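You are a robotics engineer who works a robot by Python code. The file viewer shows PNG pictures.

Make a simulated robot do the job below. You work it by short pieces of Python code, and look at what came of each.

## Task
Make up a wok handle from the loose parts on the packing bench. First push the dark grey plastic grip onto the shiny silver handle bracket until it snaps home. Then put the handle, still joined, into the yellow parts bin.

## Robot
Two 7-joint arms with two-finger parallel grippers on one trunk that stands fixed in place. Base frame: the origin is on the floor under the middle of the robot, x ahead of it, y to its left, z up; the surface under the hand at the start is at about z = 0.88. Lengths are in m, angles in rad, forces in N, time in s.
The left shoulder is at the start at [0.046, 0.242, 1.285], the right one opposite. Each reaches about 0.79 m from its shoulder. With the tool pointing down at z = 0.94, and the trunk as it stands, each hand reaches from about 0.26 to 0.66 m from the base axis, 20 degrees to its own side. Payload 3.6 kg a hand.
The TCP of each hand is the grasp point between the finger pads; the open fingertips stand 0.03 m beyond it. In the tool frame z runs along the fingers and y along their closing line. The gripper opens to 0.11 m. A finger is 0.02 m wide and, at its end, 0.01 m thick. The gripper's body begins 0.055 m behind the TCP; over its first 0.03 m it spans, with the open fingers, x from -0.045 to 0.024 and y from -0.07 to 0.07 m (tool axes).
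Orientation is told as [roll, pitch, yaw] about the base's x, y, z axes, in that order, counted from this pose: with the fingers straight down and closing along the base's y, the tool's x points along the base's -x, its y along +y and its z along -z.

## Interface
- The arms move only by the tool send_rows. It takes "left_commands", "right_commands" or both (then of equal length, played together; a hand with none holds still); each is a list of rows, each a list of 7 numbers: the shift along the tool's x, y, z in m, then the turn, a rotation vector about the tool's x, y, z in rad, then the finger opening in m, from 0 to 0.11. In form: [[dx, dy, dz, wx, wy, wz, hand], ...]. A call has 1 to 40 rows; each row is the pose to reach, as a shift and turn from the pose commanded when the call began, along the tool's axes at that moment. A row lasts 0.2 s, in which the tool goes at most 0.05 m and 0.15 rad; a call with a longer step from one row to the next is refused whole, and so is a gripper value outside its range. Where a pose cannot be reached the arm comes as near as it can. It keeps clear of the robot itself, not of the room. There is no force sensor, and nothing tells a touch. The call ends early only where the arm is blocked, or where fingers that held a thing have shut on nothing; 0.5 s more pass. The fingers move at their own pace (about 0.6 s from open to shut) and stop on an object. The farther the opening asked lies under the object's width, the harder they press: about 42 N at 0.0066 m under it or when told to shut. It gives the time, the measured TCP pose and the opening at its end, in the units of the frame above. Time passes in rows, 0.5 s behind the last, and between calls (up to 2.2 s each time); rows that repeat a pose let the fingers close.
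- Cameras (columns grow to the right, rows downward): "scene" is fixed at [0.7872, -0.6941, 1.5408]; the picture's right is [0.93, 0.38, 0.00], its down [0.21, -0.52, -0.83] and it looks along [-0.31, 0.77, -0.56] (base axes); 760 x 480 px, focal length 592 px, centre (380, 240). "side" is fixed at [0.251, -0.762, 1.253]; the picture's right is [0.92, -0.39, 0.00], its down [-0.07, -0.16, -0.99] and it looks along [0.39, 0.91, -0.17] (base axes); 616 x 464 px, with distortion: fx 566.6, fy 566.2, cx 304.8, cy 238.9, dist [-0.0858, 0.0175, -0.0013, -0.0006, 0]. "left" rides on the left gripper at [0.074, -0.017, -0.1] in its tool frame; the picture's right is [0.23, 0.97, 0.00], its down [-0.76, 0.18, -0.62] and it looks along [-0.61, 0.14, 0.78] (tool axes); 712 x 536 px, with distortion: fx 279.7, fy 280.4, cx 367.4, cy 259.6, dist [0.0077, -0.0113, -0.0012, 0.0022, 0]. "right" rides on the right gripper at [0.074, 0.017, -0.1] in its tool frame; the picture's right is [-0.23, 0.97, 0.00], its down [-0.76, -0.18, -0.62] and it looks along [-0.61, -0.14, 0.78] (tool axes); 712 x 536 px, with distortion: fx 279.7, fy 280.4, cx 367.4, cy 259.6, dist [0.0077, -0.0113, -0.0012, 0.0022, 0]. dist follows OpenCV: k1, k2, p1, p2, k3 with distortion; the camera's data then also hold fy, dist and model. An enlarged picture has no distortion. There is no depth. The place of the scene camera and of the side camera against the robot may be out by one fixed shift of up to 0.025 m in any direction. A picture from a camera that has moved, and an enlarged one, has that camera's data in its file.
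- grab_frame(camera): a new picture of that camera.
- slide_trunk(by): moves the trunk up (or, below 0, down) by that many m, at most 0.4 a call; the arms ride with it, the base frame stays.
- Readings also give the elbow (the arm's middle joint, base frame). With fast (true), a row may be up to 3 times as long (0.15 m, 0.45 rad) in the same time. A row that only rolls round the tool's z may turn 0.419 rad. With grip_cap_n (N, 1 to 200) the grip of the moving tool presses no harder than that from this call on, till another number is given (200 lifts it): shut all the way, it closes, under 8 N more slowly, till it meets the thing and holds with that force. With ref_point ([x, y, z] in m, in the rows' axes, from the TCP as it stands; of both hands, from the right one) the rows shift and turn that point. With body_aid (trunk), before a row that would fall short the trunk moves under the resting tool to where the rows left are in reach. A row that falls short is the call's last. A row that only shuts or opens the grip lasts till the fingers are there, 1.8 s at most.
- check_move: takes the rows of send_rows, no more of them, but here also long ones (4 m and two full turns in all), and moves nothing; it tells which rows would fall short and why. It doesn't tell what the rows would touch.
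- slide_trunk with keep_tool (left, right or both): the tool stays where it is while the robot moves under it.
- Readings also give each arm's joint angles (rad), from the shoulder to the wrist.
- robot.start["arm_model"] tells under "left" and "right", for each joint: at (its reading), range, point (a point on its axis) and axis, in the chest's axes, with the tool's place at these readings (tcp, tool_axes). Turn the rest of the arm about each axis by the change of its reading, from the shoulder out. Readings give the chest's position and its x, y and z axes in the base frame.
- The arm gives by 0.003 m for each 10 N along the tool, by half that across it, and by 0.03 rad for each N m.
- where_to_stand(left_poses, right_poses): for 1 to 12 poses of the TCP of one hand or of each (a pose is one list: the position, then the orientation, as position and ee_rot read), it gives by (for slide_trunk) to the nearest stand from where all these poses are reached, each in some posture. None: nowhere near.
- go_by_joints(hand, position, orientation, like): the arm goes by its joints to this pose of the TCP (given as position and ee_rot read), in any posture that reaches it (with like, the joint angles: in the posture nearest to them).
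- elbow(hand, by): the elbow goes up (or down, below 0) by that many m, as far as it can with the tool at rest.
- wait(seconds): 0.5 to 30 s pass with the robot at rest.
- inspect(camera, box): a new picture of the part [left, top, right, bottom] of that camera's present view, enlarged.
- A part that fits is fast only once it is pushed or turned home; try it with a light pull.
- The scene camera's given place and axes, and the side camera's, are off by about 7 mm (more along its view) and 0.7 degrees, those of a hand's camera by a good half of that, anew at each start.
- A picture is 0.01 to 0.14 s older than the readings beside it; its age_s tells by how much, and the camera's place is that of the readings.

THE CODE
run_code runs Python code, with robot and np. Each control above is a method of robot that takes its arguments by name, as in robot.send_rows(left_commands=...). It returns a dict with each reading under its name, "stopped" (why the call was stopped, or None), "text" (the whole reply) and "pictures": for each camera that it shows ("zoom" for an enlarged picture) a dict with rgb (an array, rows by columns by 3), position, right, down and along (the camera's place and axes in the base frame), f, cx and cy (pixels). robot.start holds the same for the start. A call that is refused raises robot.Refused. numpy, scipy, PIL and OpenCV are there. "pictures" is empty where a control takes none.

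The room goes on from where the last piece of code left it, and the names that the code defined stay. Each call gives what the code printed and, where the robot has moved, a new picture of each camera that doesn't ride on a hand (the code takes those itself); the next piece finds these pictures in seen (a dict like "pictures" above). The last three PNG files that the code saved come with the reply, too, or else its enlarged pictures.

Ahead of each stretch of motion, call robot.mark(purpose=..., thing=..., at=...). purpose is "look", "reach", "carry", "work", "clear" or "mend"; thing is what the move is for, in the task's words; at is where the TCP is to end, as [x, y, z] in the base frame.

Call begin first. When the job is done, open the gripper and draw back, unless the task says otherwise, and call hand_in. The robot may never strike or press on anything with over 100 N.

Request:
begin()

```text
The code runs in /workdir/runs/start0.
clock: 0.0
left_position: [0.462, 0.1138, 1.288]
left_ee_rot: [0.001, 0.0, 0.003]
left_grip_width: 0.1099
left_joint angles: [2.18, 0.449, -1.714, 1.522, 2.754, -2.084, 1.777]
left_elbow: [0.3014, 0.3479, 1.4318]
right_position: [0.4828, -0.2759, 1.3255]
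right_ee_rot: [0.0, -0.003, 0.0]
right_grip_width: 0.1102
right_joint angles: [2.274, 0.731, -1.798, 1.41, 2.861, -2.332, 1.545]
right_elbow: [0.2533, -0.432, 1.426]
trunk travel left (down, up): [-0.399, 0.364]
chest position: [0.0279, -0.0013, 1.286]
chest axes: [[0.9973, 0.0, -0.0738], [0.0, 1.0, 0.0001], [0.0738, -0.0001, 0.9973]]
at 0 s; pictures: scene, side
```

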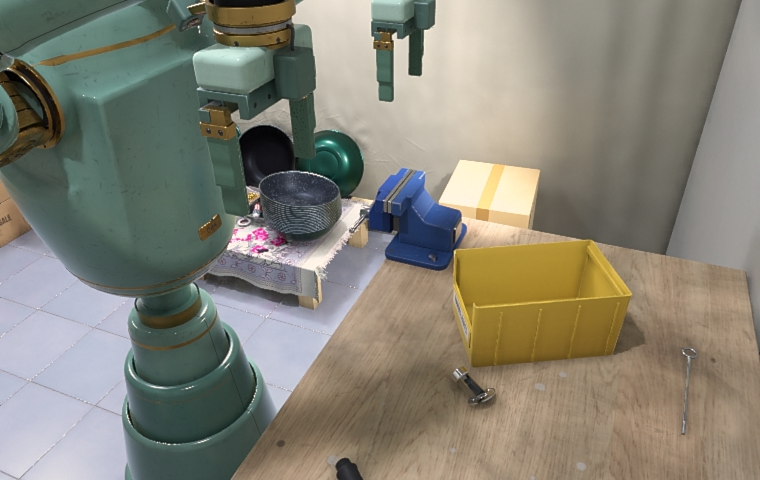

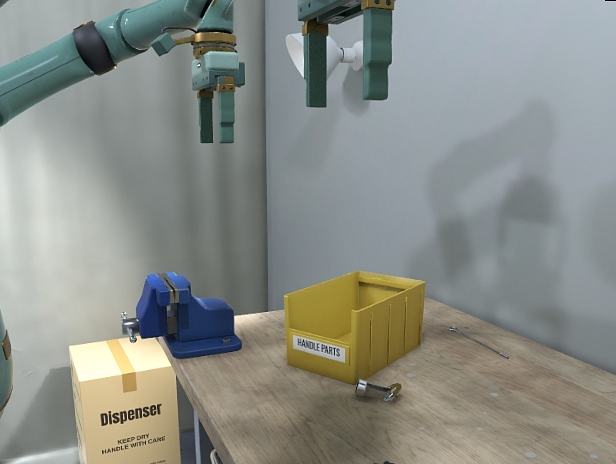

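```python
from PIL import Image
import cv2
print(robot.start.keys())
print(robot.start['arm_model'])
P={}
for c in ['left','right']:
    r=robot.grab_frame(camera=c); P[c]=r['pictures'][c]
    Image.fromarray(P[c]['rgb']).save(f'{c}0.png')
    print({k:v for k,v in P[c].items() if k!='rgb'})
for c in ['scene','side']:
    print({k:v for k,v in robot.start['pictures'][c].items() if k!='rgb'})
r=robot.inspect(camera='scene',box=[435,350,515,420]); Image.fromarray(r['pictures']['zoom']['rgb']).save('z.png'); print(r['text'])
```

```text
dict_keys(['stopped', 'text', 'clock', 'left_position', 'left_ee_rot', 'left_grip_width', 'left_joint angles', 'left_elbow', 'right_position', 'right_ee_rot', 'right_grip_width', 'right_joint angles', 'right_elbow', 'trunk travel left (down, up)', 'chest position', 'chest axes', 'pictures', 'arm_model'])
{'left': {'at': [2.17992, 0.44768, -1.71391, 1.52175, 2.75483, -2.08427, 1.77675], 'range': [[-1.15192, 2.96706], [-0.40143, 2.56563], [-2.56563, 2.56563], [0.03491, 2.51327], [-2.86234, 2.86234], [-2.86234, 2.86234], [-3.00197, 3.00197]], 'point': [[0.0193, 0.1738, 0.0002], [0.0193, 0.2418, 0.0002], [0.0885, 0.2823, 0.0485], [0.2625, 0.3509, 0.165], [0.3266, 0.2846, 0.194], [0.4184, 0.1142, 0.2241], [0.4225, 0.1142, 0.1692]], 'axis': [[0.0, -1.0, 0.0001], [-0.5726, 0.0001, 0.8198], [-0.739, -0.433, -0.5161], [0.5161, 0.1285, -0.8468], [-0.4687, 0.8699, -0.1537], [-0.8825, 0.1765, 0.4359], [-0.0741, 0.0003, 0.9973]], 'slides': [False, False, False, False, False, False, False], 'tcp': [0.4325, 0.1142, 0.0346], 'tool_axes': [[-0.9973, -0.001, -0.0741], [-0.0009, 1.0, -0.0004], [0.0741, -0.0003, -0.9973]]}, 'right': {'at': [2.27364, 0.73199, -1.79839, 1.41092, 2.8599, -2.33159, 1.54497], 'range': [[-1.15192, 2.96706], [-0.40143, 2.56563], [-2.56563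, 2.56563], [0.03491, 2.51327], [-2.86234, 2.86234], [-2.86234, 2.86234], [-3.00197, 3.00197]], 'point': [[0.0193, -0.1736, 0.0002], [0.0193, -0.2416, 0.0002], [0.0724, -0.3042, 0.0453], [0.2151, -0.429, 0.1576], [0.2952, -0.3955, 0.2], [0.4371, -0.2762, 0.2632], [0.4413, -0.2762, 0.2084]], 'axis': [[0.0, -1.0, 0.0001], [0.6468, -0.0001, -0.7626], [0.5673, -0.6683, 0.4812], [-0.5151, 0.1679, 0.8405], [0.7246, 0.609, 0.3224], [0.9011, -0.0216, -0.4331], [0.0758, -0.0005, -0.9971]], 'slides': [False, False, False, False, False, False, False], 'tcp': [0.4515, -0.2763, 0.0737], 'tool_axes': [[-0.9971, -0.0011, -0.0758], [-0.0011, 1.0, -0.0006], [0.0758, -0.0005, -0.9971]]}}
{'position': array([0.386 , 0.0957, 1.3868]), 'right': array([-2.279e-01,  9.737e-01,  5.000e-04]), 'down': array([0.7622, 0.178 , 0.6225]), 'along': array([ 0.606 ,  0.1421, -0.7826]), 'f': 279.7, 'cx': 367.4, 'cy': 259.6, 'fy': 280.4, 'dist': array([ 0.0077, -0.0113, -0.0012,  0.0022,  0.    ]), 'model': 'radial', 'age_s': 0.044}
{'position': array([ 0.4103, -0.261 ,  1.4249]), 'right': array([2.256e-01, 9.742e-01, 6.000e-04]), 'down': array([ 0.7613, -0.1766,  0.6239]), 'along': array([ 0.6079, -0.1403, -0.7815]), 'f': 279.7, 'cx': 367.4, 'cy': 259.6, 'fy': 280.4, 'dist': array([ 0.0077, -0.0113, -0.0012,  0.0022,  0.    ]), 'model': 'radial', 'age_s': 0.02}
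{'position': array([ 0.7872, -0.6941,  1.5408]), 'right': array([0.9267, 0.3758, 0.    ]), 'down': array([ 0.21  , -0.518 , -0.8292]), 'along': array([-0.3116,  0.7684, -0.559 ]), 'f': 591.8, 'cx': 380.0, 'cy': 240.0, 'age_s': 0.032}
{'position': array([ 0.251, -0.762,  1.253]), 'right': array([ 0.9197, -0.3927,  0.    ]), 'down': array([-0.0672, -0.1574, -0.9853]), 'along': array([ 0.3869,  0.9061, -0.1711]), 'f': 566.6, 'cx': 304.8, 'cy': 238.9, 'fy': 566.2, 'dist': array([-0.0858,  0.0175, -0.0013, -0.0006,  0.    ]), 'model': 'radial', 'age_s': 0.016}
6.86 times; it has an f, cx and cy of its own
at 0 s; pictures: left0.png, right0.png, z.png
```

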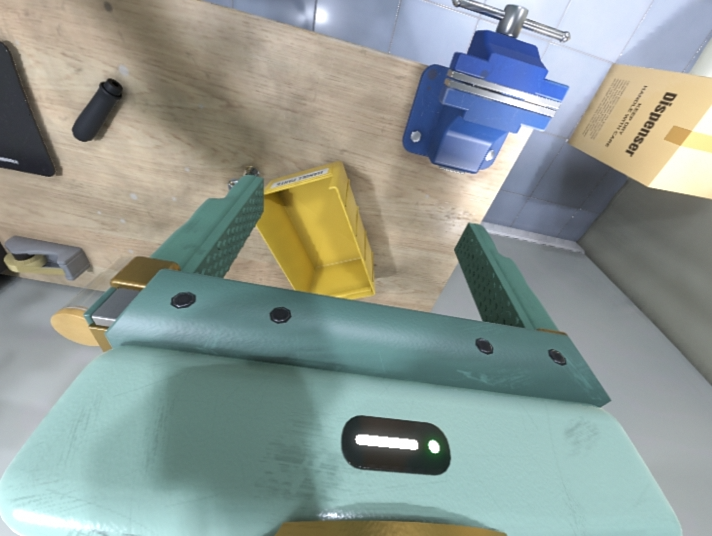

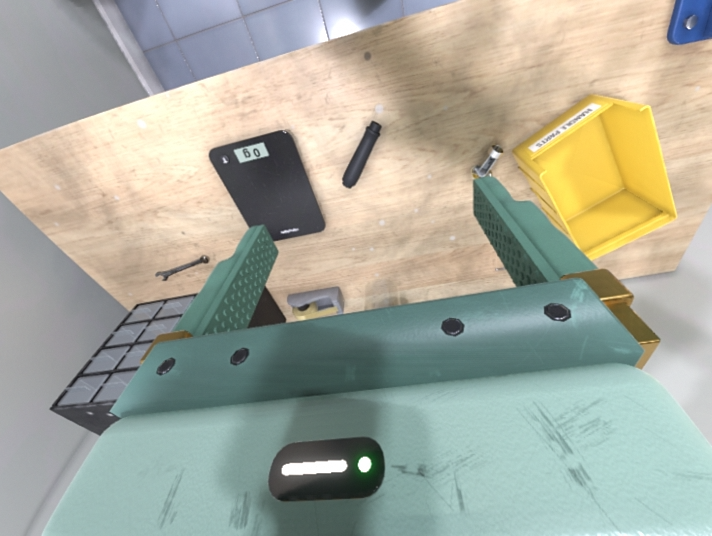

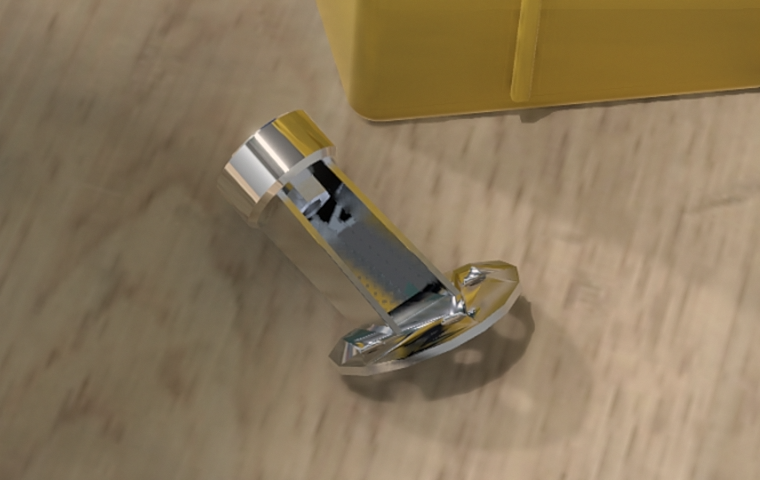

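```python
Z={}
def zoom(cam,box,name):
    r=robot.inspect(camera=cam,box=box); p=r['pictures']['zoom']; Z[name]=p
    Image.fromarray(p['rgb']).save(name+'.png'); print(name,p['rgb'].shape,p['f'],p['cx'],p['cy'])
    return p
zoom('right',[310,110,420,195],'rg')
zoom('right',[450,135,530,195],'rb')
zoom('side',[340,365,420,425],'sb')
```

```text
rg (539, 712, 3) 1783.4 372.0 948.8
rb (539, 712, 3) 2506.3 -736.5 1110.9
sb (462, 616, 3) 4215.8 -258.5 -944.0
at 0 s; pictures: rg.png, rb.png, sb.png
```

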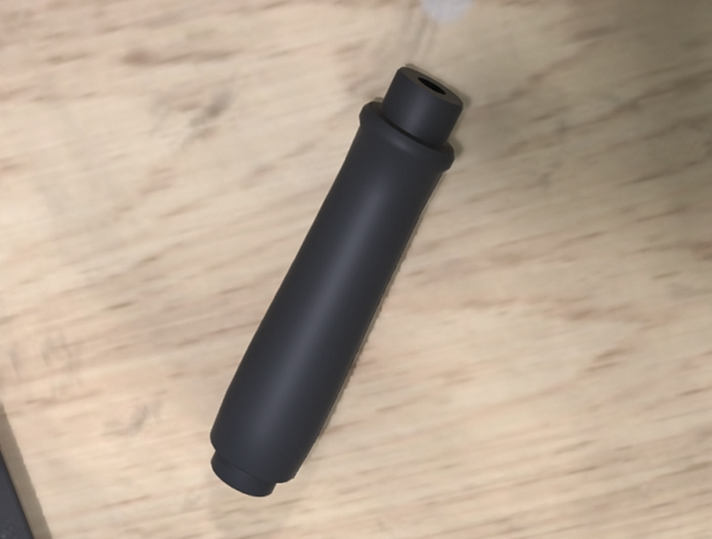

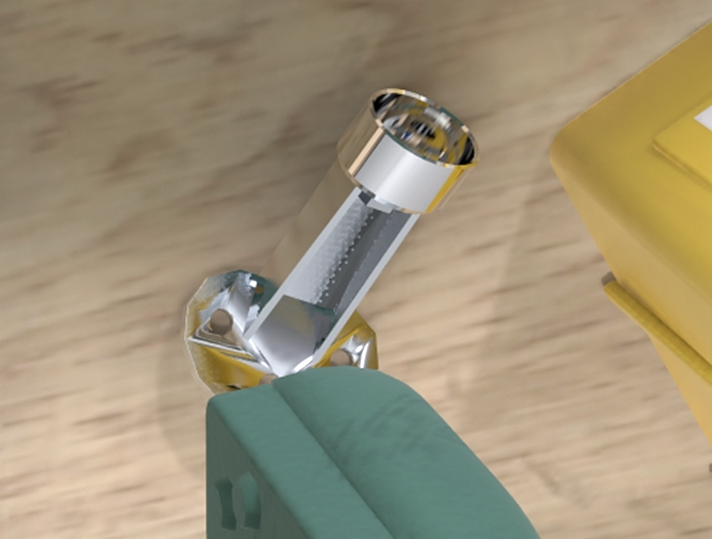

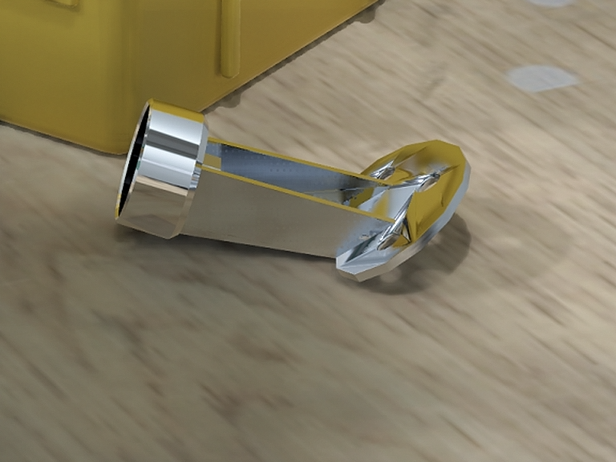

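```python
zoom('left',[50,68,160,151],'lg')
zoom('scene',[310,430,390,480],'cg')
zoom('left',[210,145,290,205],'lb')
```

```text
lg (539, 712, 3) 1666.1 1953.3 1176.1
cg (480, 760, 3) 5622.3 665.0 -1800.0
lb (539, 712, 3) 2479.0 1398.1 1016.6
at 0 s; pictures: lg.png, cg.png, lb.png
```

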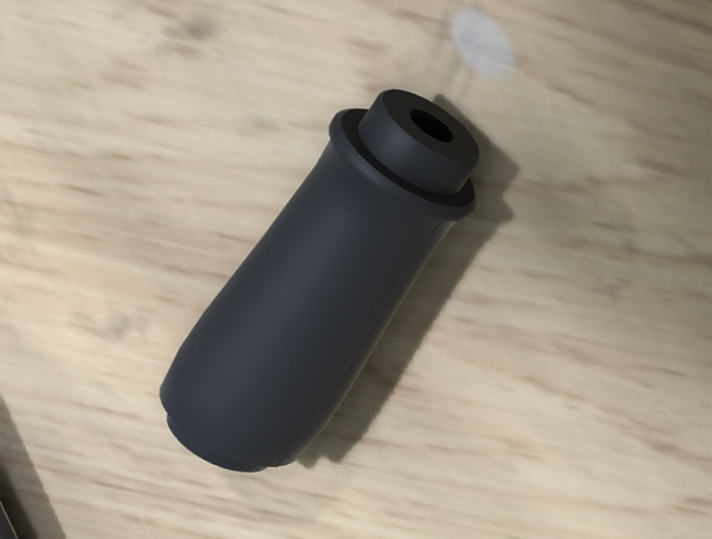

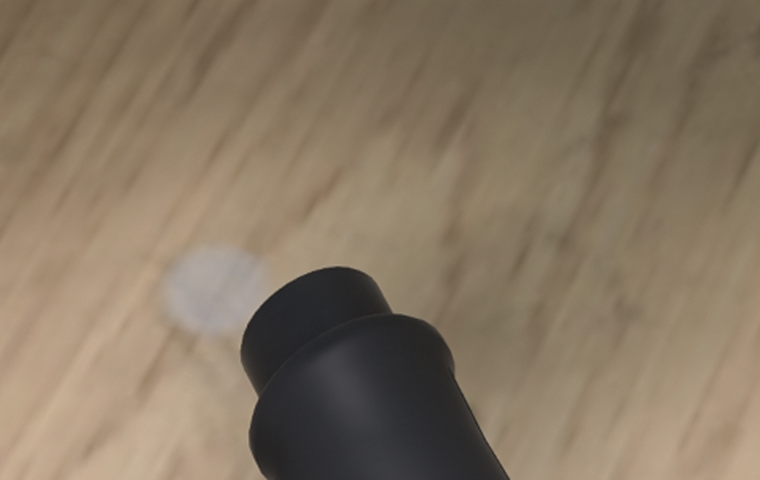

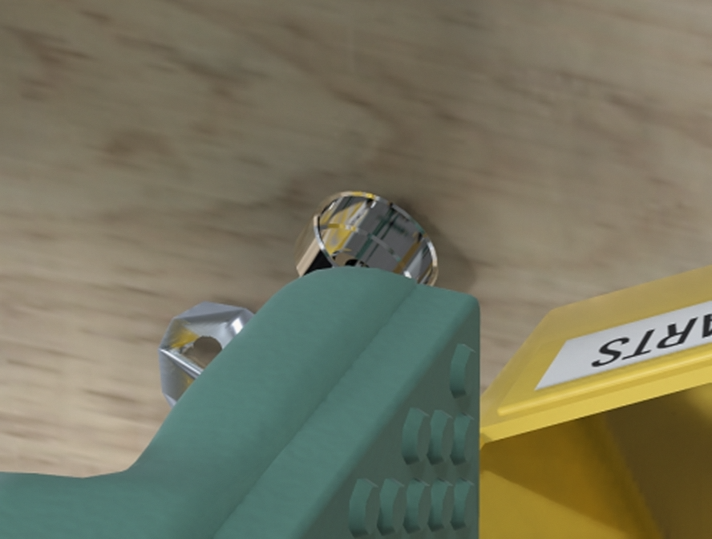

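```python
from scipy.spatial.transform import Rotation as Rot
from scipy.optimize import least_squares
np.set_printoptions(precision=4,suppress=True)
def ray(p,u,v):
    if p.get('dist') is not None and np.any(p.get('dist')):
        K=np.array([[p['f'],0,p['cx']],[0,p.get('fy',p['f']),p['cy']],[0,0,1]])
        x,y=cv2.undistortPoints(np.array([[[u,v]]],float),K,np.array(p['dist']))[0,0]
    else:
        x=(u-p['cx'])/p['f']; y=(v-p['cy'])/p.get('fy',p['f'])
    d=np.array(p['along'])+x*np.array(p['right'])+y*np.array(p['down'])
    return np.array(p['position']),d/np.linalg.norm(d)
def proj(p,X):
    X=np.atleast_2d(X)-np.array(p['position'])
    c=np.stack([X@p['right'],X@p['down'],X@p['along']],1)
    if p.get('dist') is not None and np.any(p.get('dist')):
        K=np.array([[p['f'],0,p['cx']],[0,p.get('fy',p['f']),p['cy']],[0,0,1]])
        return cv2.projectPoints(c,np.zeros(3),np.zeros(3),K,np.array(p['dist']))[0][:,0]
    return np.stack([c[:,0]/c[:,2]*p['f']+p['cx'],c[:,1]/c[:,2]*p.get('fy',p['f'])+p['cy']],1)
def tri(*obs):
    A=np.zeros((3,3));b=np.zeros(3);R=[ray(*o) for o in obs]
    for o,d in R:
        M=np.eye(3)-np.outer(d,d);A+=M;b+=M@o
    X=np.linalg.solve(A,b)
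    return X,[round(float(np.linalg.norm(np.cross(X-o,d))),4) for o,d in R]
def onz(p,u,v,z):
    o,d=ray(p,u,v); return o+d*(z-o[2])/d[2]
print({k:v for k,v in Z['rg'].items() if k!='rgb'})
print('spot',tri((Z['rg'],446,2),(Z['lg'],482,42),(Z['cg'],214,290)),tri((Z['rg'],446,2),(Z['lg'],482,42)))
print('spigot',tri((Z['rg'],432,85),(Z['lg'],431,126)))
print('tail',onz(Z['rg'],242,478,0.895),onz(Z['lg'],222,432,0.895))
print('cup',tri((Z['rb'],424,128),(Z['lb'],376,246),(Z['sb'],133,160)),tri((Z['rb'],424,128),(Z['lb'],376,246)))
zoom('scene',[435,350,515,420],'cb')
print('cup',tri((Z['rb'],424,128),(Z['lb'],376,246),(Z['sb'],133,160),(Z['cb'],262,152)))
sc=robot.start['pictures']['scene']; sd=robot.start['pictures']['side']
for n,a,b in [('near front',(474,306),(353,311)),('near back',(631,295),(425,282)),('far back',(589,240),(358,271)),('far front',(454,250),(285,295))]:
    print(n,tri((sc,*a),(sd,*b)))
```

```text
{'position': array([ 0.4103, -0.261 ,  1.4249]), 'right': array([0.2256, 0.9742, 0.0006]), 'down': array([ 0.7613, -0.1766,  0.6239]), 'along': array([ 0.6079, -0.1403, -0.7815]), 'f': 1783.4, 'cx': 372.0, 'cy': 948.8, 'age_s': 0.02}
spot (array([ 0.5251, -0.2659,  0.8519]), [0.0053, 0.0148, 0.0182]) (array([ 0.5132, -0.2643,  0.8693]), [0.0034, 0.0034])
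spigot (array([ 0.5311, -0.2721,  0.8842]), [0.0023, 0.0023])
tail [ 0.629  -0.3532  0.895 ] [ 0.6189 -0.3442  0.895 ]
cup (array([ 0.6267, -0.0651,  0.891 ]), [0.0021, 0.0051, 0.0064]) (array([ 0.6231, -0.064 ,  0.8917]), [0.0021, 0.0021])
cb (480, 760, 3) 4058.2 -271.4 -754.3
cup (array([ 0.6394, -0.0616,  0.8776]), [0.0088, 0.0134, 0.0112, 0.0202])
near front (array([ 0.6587, -0.0184,  0.9832]), [0.0122, 0.0122])
near back (array([0.8716, 0.0945, 0.9828]), [0.0113, 0.0113])
far back (array([0.7974, 0.2235, 0.9832]), [0.0114, 0.0114])
far front (array([0.5923, 0.1049, 0.9852]), [0.0114, 0.0114])
at 0 s; pictures: cb.png
```

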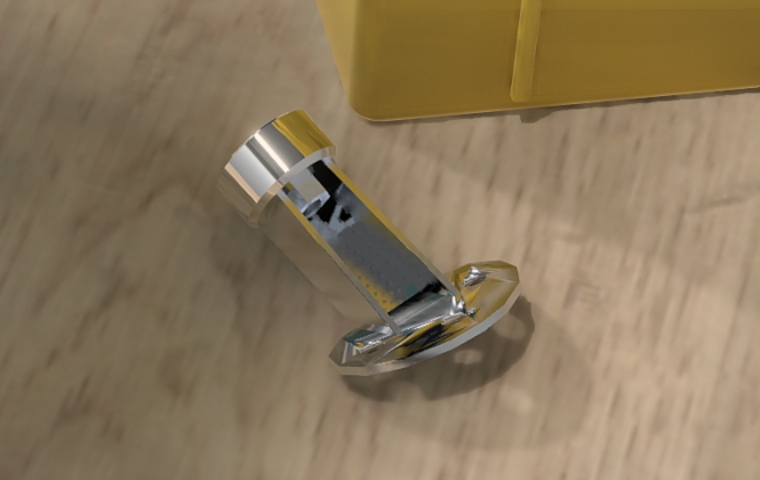

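```python
zoom('side',[140,20,310,150],'s_lh')
zoom('scene',[90,0,440,225],'c_rh')
zoom('scene',[435,230,655,375],'c_bin')
```

```text
s_lh (462, 616, 3) 1956.0 588.2 769.6
c_rh (480, 760, 3) 1262.5 625.3 512.0
c_bin (480, 760, 3) 1959.1 -166.2 33.1
at 0 s; pictures: s_lh.png, c_rh.png, c_bin.png
```

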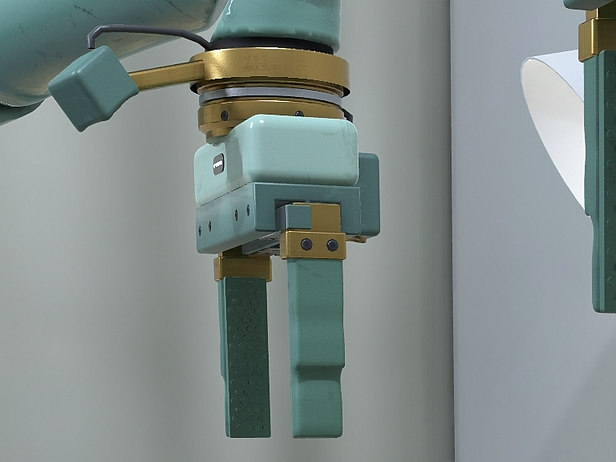

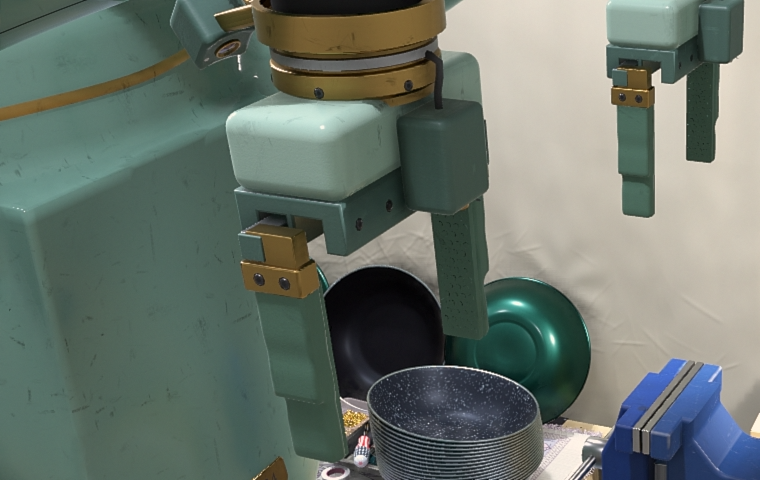

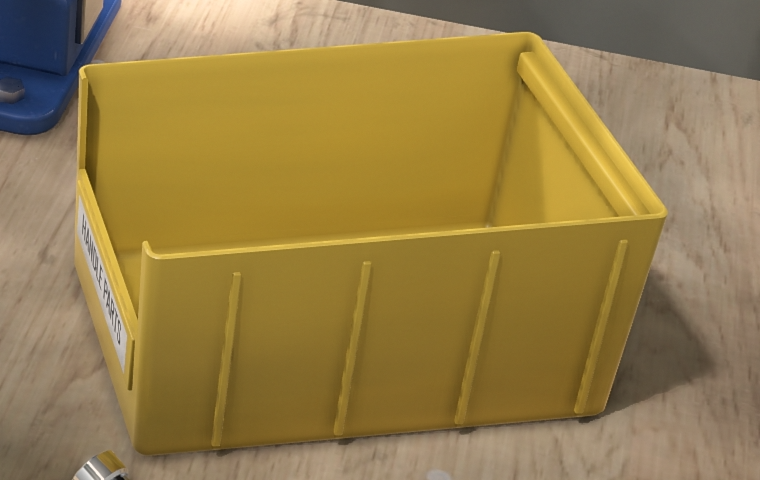

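```python
zoom('side',[270,260,440,390],'s_bin')
zoom('right',[470,85,710,275],'r_bin')
zoom('left',[220,150,420,305],'l_bin')
```

```text
s_bin (462, 616, 3) 1982.8 129.8 -74.0
r_bin (539, 712, 3) 779.8 -272.3 494.1
l_bin (539, 712, 3) 973.9 521.8 380.3
at 0 s; pictures: s_bin.png, r_bin.png, l_bin.png
```

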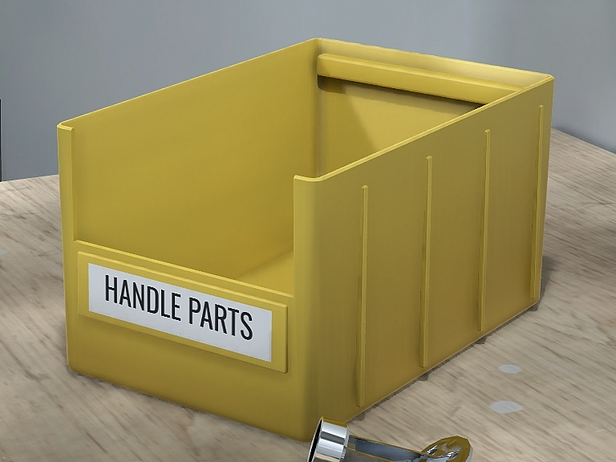

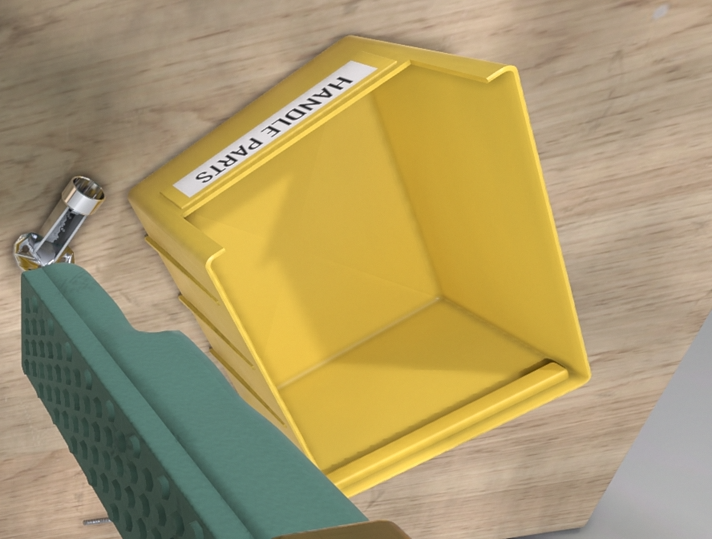

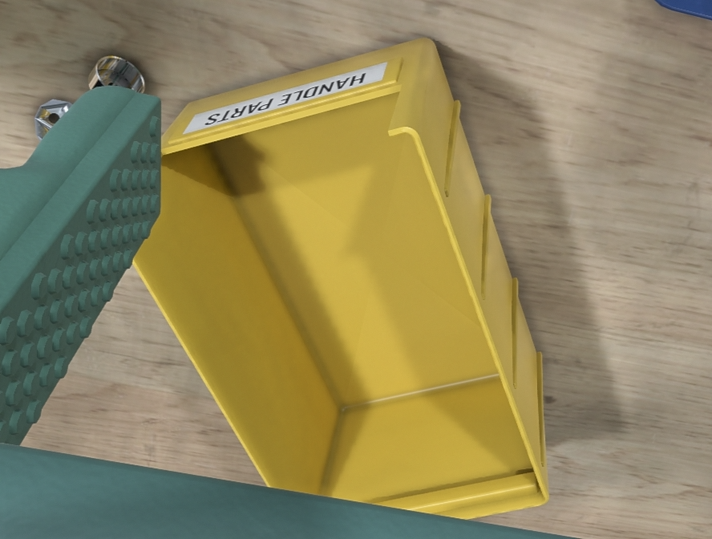

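```python
def sheet(names,fn,cols=2):
    ims=[Z[n]['rgb'] for n in names]
    H=540;W=760
    rows=(len(ims)+cols-1)//cols
    S=np.zeros((H*rows,W*cols,3),np.uint8)
    for i,im in enumerate(ims):
        S[(i//cols)*H:(i//cols)*H+im.shape[0],(i%cols)*W:(i%cols)*W+im.shape[1]]=im[:H,:W]
    Image.fromarray(S).save(fn)
def zq(cam,box,name):
    r=robot.inspect(camera=cam,box=[int(b) for b in box]); p=r['pictures']['zoom']; p['cam']=cam; p['st']={k:v for k,v in r.items() if k!='pictures'}; Z[name]=p; return p
R0=np.diag([-1.,1,-1])
def Rtool(e): return Rot.from_euler('xyz',e).as_matrix()@R0
def pose(st,h): return np.array(st[h+'_position']),Rtool(st[h+'_ee_rot'])
st=robot.start
print(st['left_position'],st['left_ee_rot'])
zq('left',[200,160,300,235],'lf1');zq('left',[430,205,530,280],'lf2')
zq('right',[205,205,305,280],'rf1');zq('right',[445,160,545,235],'rf2')
print(Z['lf1']['st'])
def tips(st,h):
    p,R=pose(st,h);w=st[h+'_grip_width']/2
    return np.array([p+R@np.array([x,s*(w+t),0.03]) for s in(-1,1) for x in(-.01,.01) for t in (0,.01)])
def draw(name,X,col=(255,0,0),p=None,r=3):
    q=dict(Z[name]); im=np.ascontiguousarray(q['rgb']).copy()
    for u,v in proj(p or q,X):
        if abs(u)<5000 and abs(v)<5000: cv2.circle(im,(int(round(u)),int(round(v))),r,col,-1)
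    q['rgb']=im;Z[name+'_d']=q;return name+'_d'
sheet([draw('lf1',tips(st,'left')),draw('lf2',tips(st,'left')),draw('rf1',tips(st,'right')),draw('rf2',tips(st,'right'))],'a.png')
zq('scene',[355,45,450,105],'clf');zq('scene',[195,135,335,225],'crf')
zq('side',[175,90,260,155],'slf');zq('side',[295,45,400,125],'srf')
sheet([draw('clf',tips(st,'left')),draw('crf',tips(st,'right')),draw('slf',tips(st,'left')),draw('srf',tips(st,'right'))],'b.png')
```

```text
[0.462, 0.1138, 1.288] [0.001, 0.0, 0.003]
{'stopped': None, 'text': '7.09 times; it has an f, cx and cy of its own', '7.09 times; it has an f, cx and cy of its own': ''}
at 0 s; pictures: a.png, b.png
```

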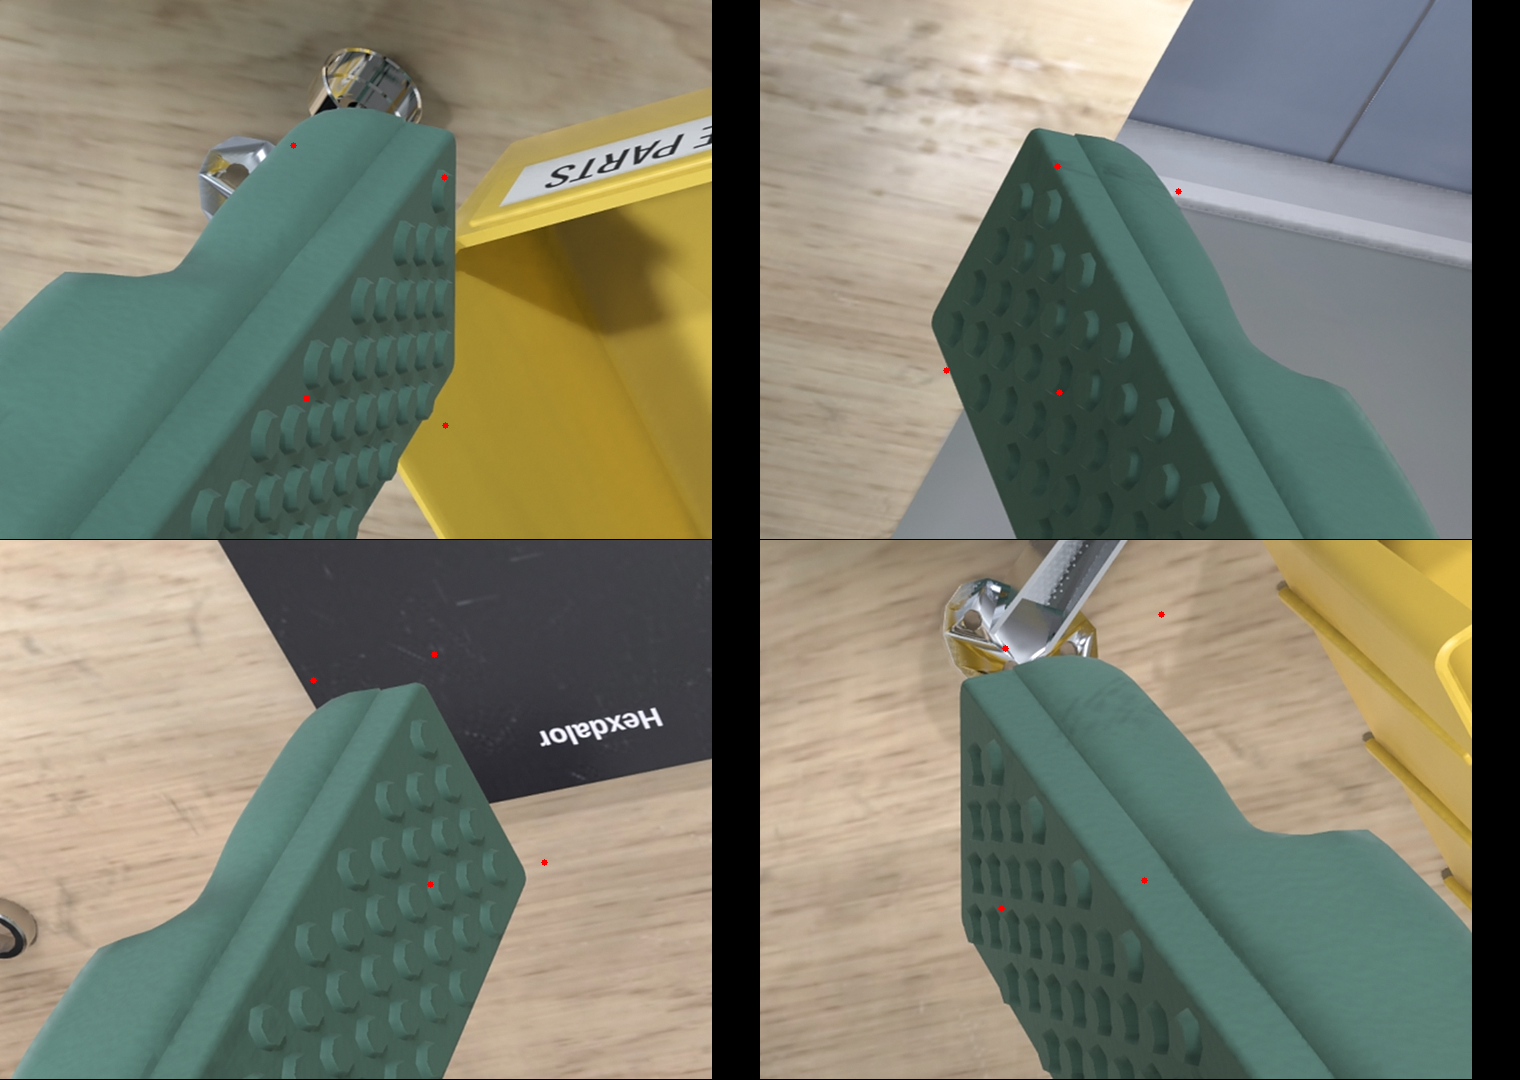

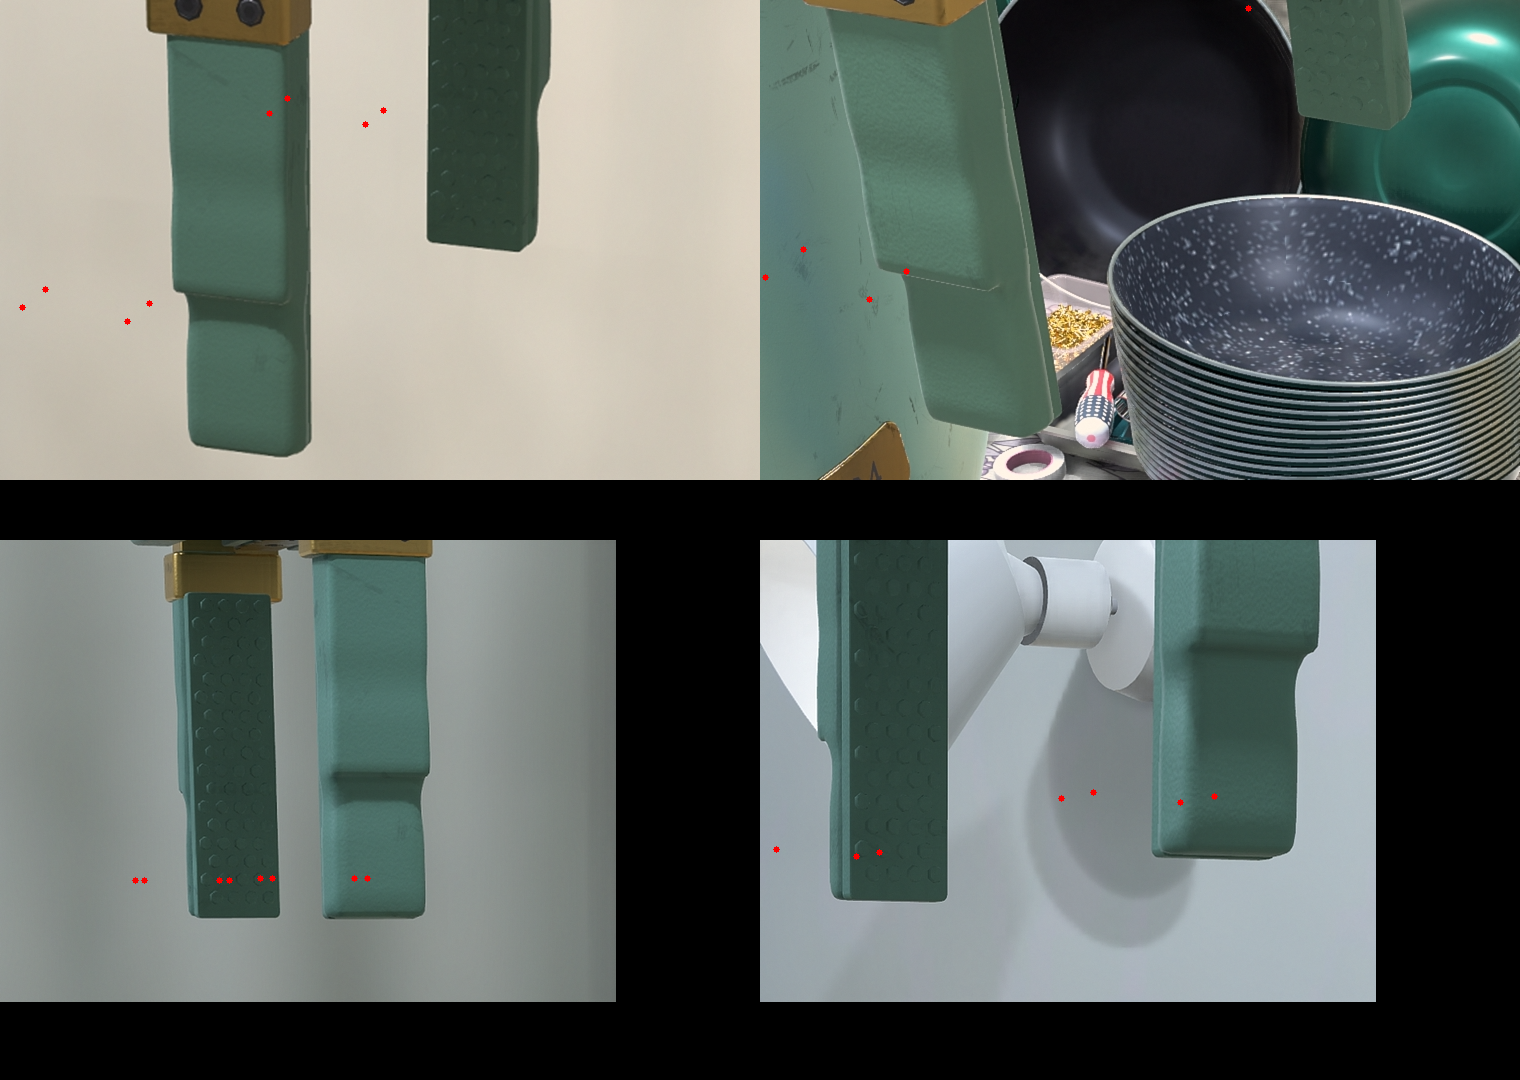

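```python
CAL={c:np.zeros(6) for c in ['left','right','scene','side']}
for n,c in dict(rg='right',rb='right',sb='side',lg='left',cg='scene',lb='left',cb='scene',s_lh='side',c_rh='scene',c_bin='scene',s_bin='side',r_bin='right',l_bin='left').items(): Z[n]['cam']=c
def cor(p,cal=None):
    if isinstance(p,str): p=Z[p]
    d=(cal or CAL)[p['cam']]
    M=np.stack([p['right'],p['down'],p['along']],1)
    q=dict(p);q['position']=p['position']+M@d[:3]
    M2=M@Rot.from_rotvec(d[3:]).as_matrix()
    q['right'],q['down'],q['along']=M2.T
    return q
def tp(h,x,y,z=0.03,s=None):
    p,R=pose(s or robot.start,h);return p+R@np.array([x,y,z])
# true hand pose implied by hand camera data (same reading noise)
KN=[('lf1','left',.01,-.055,456,130),('lf1','left',-.01,-.055,455,372),('lf2','left',.01,.055,274,126),('lf2','left',-.01,.055,170,323),
('rf1','right',.01,-.055,424,141),('rf1','right',-.01,-.055,527,338),('rf2','right',.01,.055,201,142),('rf2','right',-.01,.055,202,385),
('clf','left',.01,.055,427,242),('clf','left',-.01,.055,523,253),('clf','left',-.01,-.055,312,443),
('crf','right',.01,.055,539,115),('crf','right',-.01,.055,633,131),('crf','right',-.01,-.055,302,413),
('slf','left',.01,.055,198,378),('slf','left',-.01,.055,280,378),
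('srf','right',.01,.055,90,361),('srf','right',-.01,.055,188,362),('srf','right',.01,-.055,392,316)]
for h,n in [('left','lf1'),('right','rf1')]:
    p,R=pose(robot.start,h);q=Z[n];print(h,R.T@(q['position']-p),R.T@q['right'],R.T@q['down'],R.T@q['along'])
def fk_res(cal):
    r=[]
    for n,h,x,y,u,v in KN:
        X=tp(h,x,y);o,d=ray(cor(n,cal),u,v);q=Z[n]
        e=(X-o)-d*((X-o)@d)
        r+=list(e/(0.0002 if q['cam']==h else 0.0006))
    return r
def prior(cal):
    r=[]
    for c in cal:
        if c in('left','right'): r+=list(cal[c][:3]/0.003)+list(cal[c][3:]/0.005)
        else: r+=list(cal[c][:3]/0.015)+list(cal[c][3:]/0.01)
    return r
def unp(x): return {c:x[6*i:6*i+6] for i,c in enumerate(CAL)}
s=least_squares(lambda x:np.array(fk_res(unp(x))+prior(unp(x))),np.zeros(24));CAL=unp(s.x);print(CAL,s.cost)
tiles={'left':[(0,0,200,150),(130,20,330,170),(240,30,440,180),(20,120,220,270),(300,150,500,300)],
'right':[(100,50,300,200),(250,20,450,170),(400,0,600,150),(280,150,480,300),(510,0,710,150)],
'scene':[(230,340,450,480),(380,340,600,480),(540,340,760,480),(300,230,520,370),(540,220,760,360)],
'side':[(170,320,362,464),(300,320,492,464),(424,320,616,464)]}
for c in tiles:
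    for i,b in enumerate(tiles[c]): zq(c,b,f't0_{c}{i}')
def rect(n,z,x0=0.35,x1=1.1,y0=-0.6,y1=0.45,res=0.0007):
    q=cor(n);xs=np.arange(x0,x1,res);ys=np.arange(y0,y1,res)
    M=np.stack([q['right'],q['down'],q['along']]);K=np.array([[q['f'],0,q['cx']],[0,q['f'],q['cy']],[0,0,1]])
    H=K@M@np.array([[0,res,x0-q['position'][0]],[res,0,y0-q['position'][1]],[0,0,z-q['position'][2]]])
    im=cv2.warpPerspective(q['rgb'],H,(len(ys),len(xs)),flags=cv2.INTER_LINEAR|cv2.WARP_INVERSE_MAP)
    return im,H
mos={}
for c in tiles:
    m=None
    for i in range(len(tiles[c])):
        im,H=rect(f't0_{c}{i}',0.875)
        k=cv2.erode((im.sum(2)>0).astype(np.uint8),np.ones((5,5)))>0
        if m is None: m=np.zeros_like(im)
        m[k]=im[k]
    mos[c]=m
S=np.vstack([np.hstack([mos['left'],mos['right']]),np.hstack([mos['scene'],mos['side']])])
Image.fromarray(S).resize((S.shape[1]*2//3,S.shape[0]*2//3)).save('a.png')
```

```text
left [ 0.0761 -0.0178 -0.0988] [0.225  0.9744 0.0005] [-0.7627  0.1763 -0.6223] [-0.6064  0.1395  0.7827]
right [ 0.0722  0.0149 -0.0996] [-0.2256  0.9742  0.0001] [-0.7632 -0.1766 -0.6216] [-0.6056 -0.1403  0.7833]
{'left': array([ 0.0005,  0.0036, -0.0033, -0.0026,  0.0004, -0.0051]), 'right': array([ 0.0015, -0.0016, -0.0023, -0.0016,  0.002 ,  0.0024]), 'scene': array([-0.0225, -0.0205,  0.0044,  0.0058, -0.0075, -0.004 ]), 'side': array([-0.0143, -0.0082, -0.0007,  0.0007,  0.0026, -0.0009])} 18.133849917075704
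at 0 s; pictures: a.png
```

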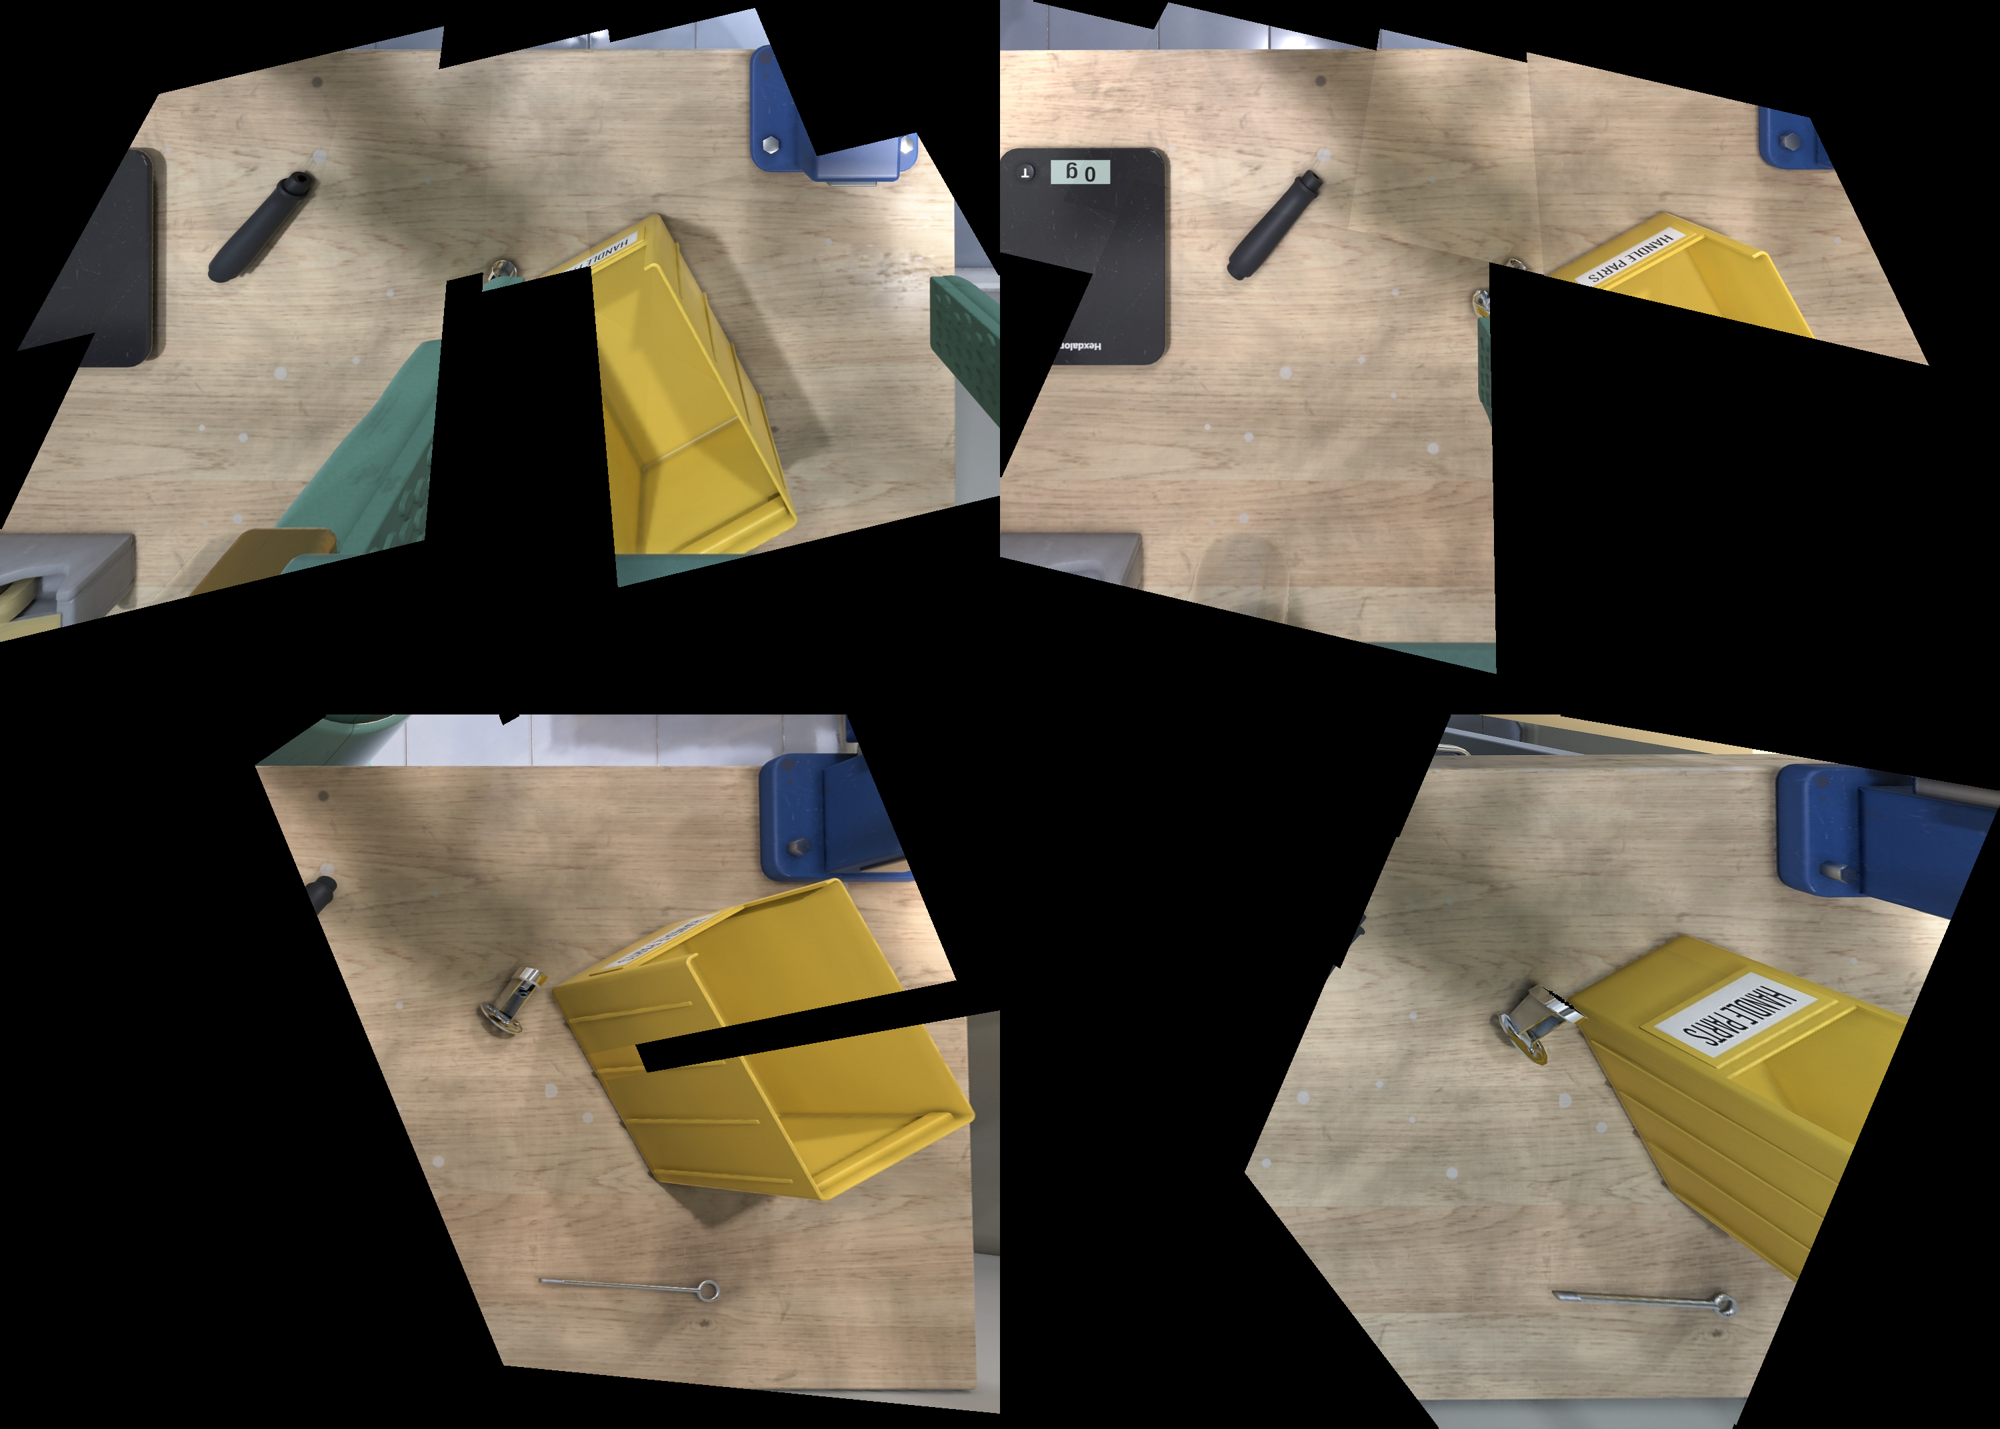

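```python
def prep(n,z,**k):
    im,H=rect(n,z,**k)
    hsv=cv2.cvtColor(im,cv2.COLOR_RGB2HSV)
    m=(im.sum(2)>120)&(hsv[...,1]<120)&(im[...,0].astype(int)>im[...,2].astype(int)+4)&(im[...,0].astype(int)>=im[...,1].astype(int)-3)
    m=cv2.morphologyEx(m.astype(np.uint8),cv2.MORPH_CLOSE,np.ones((21,21)))&(im.sum(2)>0)
    g=np.log(im.astype(np.float32).mean(2)+10)
    g=cv2.GaussianBlur(g,(0,0),1.2)-cv2.GaussianBlur(g,(0,0),6)
    return g,cv2.erode(m.astype(np.uint8),np.ones((71,71))),H
def match(a,b,A,B,step=35,h=25,sr=25,th=0.7):
    out=[];g1,m1,H1=A;g2,m2,H2=B
    for i in range(h+sr,g1.shape[0]-h-sr,step):
        for j in range(h+sr,g1.shape[1]-h-sr,step):
            if m1[i,j] and m2[i,j]:
                c=cv2.matchTemplate(g2[i-h-sr:i+h+sr+1,j-h-sr:j+h+sr+1],g1[i-h:i+h+1,j-h:j+h+1],cv2.TM_CCOEFF_NORMED)
                y,x=np.unravel_index(c.argmax(),c.shape)
                if c[y,x]>th and 0<x<2*sr and 0<y<2*sr:
                    dx=0.5*(c[y,x-1]-c[y,x+1])/(c[y,x-1]-2*c[y,x]+c[y,x+1]);dy=0.5*(c[y-1,x]-c[y+1,x])/(c[y-1,x]-2*c[y,x]+c[y+1,x])
                    p1=H1@[j,i,1];p2=H2@[j+x+dx-sr,i+y+dy-sr,1]
                    out.append([*(p1[:2]/p1[2]),*(p2[:2]/p2[2])])
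    return np.array(out)
names=[f't0_{c}{i}' for c in tiles for i in range(len(tiles[c]))]
PR={n:prep(n,0.88) for n in names}
MT=[]
for i,a in enumerate(names):
    for b in names[i+1:]:
        if Z[a]['cam']!=Z[b]['cam']:
            m=match(a,b,PR[a],PR[b])
            if len(m): MT.append((a,b,m))
print(sum(len(m[2]) for m in MT))
def onzv(q,uv,z):
    d=q['along']+((uv[:,:1]-q['cx'])/q['f'])*q['right']+((uv[:,1:2]-q['cy'])/q['f'])*q['down']
    return q['position']+d*((z-q['position'][2])/d[:,2:3])
def fk_res(cal,hw=0.01,tz=0.03,dy=0):
    r=[]
    for n,h,x,y,u,v in KN:
        X=tp(h,np.sign(x)*hw,y+np.sign(y)*dy,tz);o,d=ray(cor(n,cal),u,v);q=Z[n]
        e=(X-o)-d*((X-o)@d)
        r+=list(e/(0.0002 if q['cam']==h else 0.0006))
    return r
def full(x):
    cal=unp(x);r=fk_res(cal,x[25],x[26],x[27])+prior(cal)+[(x[25]-.01)/.001,(x[26]-.03)/.001,x[27]/.0005]
    t=np.concatenate([(onzv(cor(a,cal),m[:,:2],x[24])-onzv(cor(b,cal),m[:,2:],x[24]))[:,:2].ravel() for a,b,m in MT])
    return np.concatenate([r,t/0.001])
x0=np.concatenate([*CAL.values(),[0.88,0.01,0.03,0]])
s=least_squares(full,x0,loss='soft_l1',x_scale=0.001);CAL=unp(s.x);print(CAL,s.x[24:],s.cost)
print(s.fun[:57].reshape(-1,3),np.median(abs(s.fun[84:])))
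ZT=s.x[24]
def T(*obs): return tri(*[(cor(n),u,v) for n,u,v in obs])
print('spigot',T(('rg',432,85),('lg',431,126)))
print('cup',T(('rb',424,128),('lb',376,246),('sb',133,160),('cb',262,146)))
print('nf',T(('c_bin',155,259),('s_bin',313,180),('r_bin',207,263)))
print('nb',T(('c_bin',666,215),('s_bin',554,76)))
print('fb',T(('c_bin',533,33),('s_bin',316,39),('r_bin',590,382),('l_bin',549,502)))
print('ff',T(('c_bin',81,67),('s_bin',58,124),('r_bin',514,66),('l_bin',413,128)))
print('lip n',T(('s_bin',293,297),('r_bin',186,216)),'lip f',T(('c_bin',84,168),('s_bin',75,241),('r_bin',409,63),('l_bin',399,92)))
print('inner n',T(('c_bin',146,241),('s_bin',296,177),('r_bin',223,250)),'inner f',T(('c_bin',86,79),('s_bin',72,127),('r_bin',489,79),('l_bin',389,131)))
print('floor',T(('r_bin',441,298),('l_bin',342,409)))
```

```text
1214
{'left': array([ 0.001 ,  0.0045, -0.0048,  0.0041, -0.0026, -0.0032]), 'right': array([ 0.0034, -0.0011, -0.0035,  0.0029, -0.0089,  0.001 ]), 'scene': array([-0.0174, -0.0161,  0.0035,  0.0102, -0.0173,  0.0109]), 'side': array([-0.0187, -0.005 , -0.0124,  0.0003,  0.0082,  0.0044])} [0.8806 0.0098 0.0307 0.0008] 56.64255711178036
[[ 1.4312  0.1871  0.6377]
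 [ 0.1385  0.1724  0.038 ]
 [-0.2112 -0.2726 -0.2482]
 [-0.5134  0.0097 -0.3173]
 [-0.2226 -0.6022  0.2302]
 [ 0.2542  0.5351 -0.1405]
 [-0.8156  0.0689 -0.383 ]
 [ 0.229   0.0588  0.1628]
 [ 0.2355  0.1727  0.2519]
 [-0.1303  0.0938  0.4034]
 [ 0.7361  0.1619 -0.3263]
 [ 0.0041 -0.0418 -0.081 ]
 [-0.7357 -0.3495  0.1439]
 [ 0.2227 -0.2895 -0.641 ]
 [ 0.0364 -0.0079  0.2555]
 [-0.1886  0.0501  0.3903]
 [ 0.0147 -0.044   0.5938]
 [-0.313   0.1305  0.329 ]
 [ 0.0954 -0.0218 -0.3949]] 0.04119173154434885
spigot (array([ 0.527 , -0.2715,  0.8945]), [0.0001, 0.0001])
cup (array([ 0.6203, -0.0654,  0.8965]), [0.0001, 0.0003, 0.0005, 0.0005])
nf (array([ 0.6345, -0.0378,  1.0036]), [0.0009, 0.0012, 0.0004])
nb (array([0.8361, 0.07  , 1.0049]), [0.0001, 0.0001])
fb (array([0.767 , 0.2003, 1.0043]), [0.0007, 0.0007, 0.0014, 0.0002])
ff (array([0.5642, 0.0897, 1.0048]), [0.0005, 0.0008, 0.0006, 0.0006])
lip n (array([ 0.6307, -0.0256,  0.9474]), [0.0001, 0.0001]) lip f (array([0.5707, 0.0801, 0.9498]), [0.0006, 0.0015, 0.0005, 0.0017])
inner n (array([ 0.6287, -0.0307,  1.0046]), [0.0006, 0.0003, 0.0004]) inner f (array([0.5682, 0.0804, 1.0047]), [0.001, 0.0007, 0.0005, 0.001])
floor (array([0.6819, 0.0782, 1.0351]), [0.0129, 0.0129])
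at 0 s; pictures: none, as the robot has not moved
```

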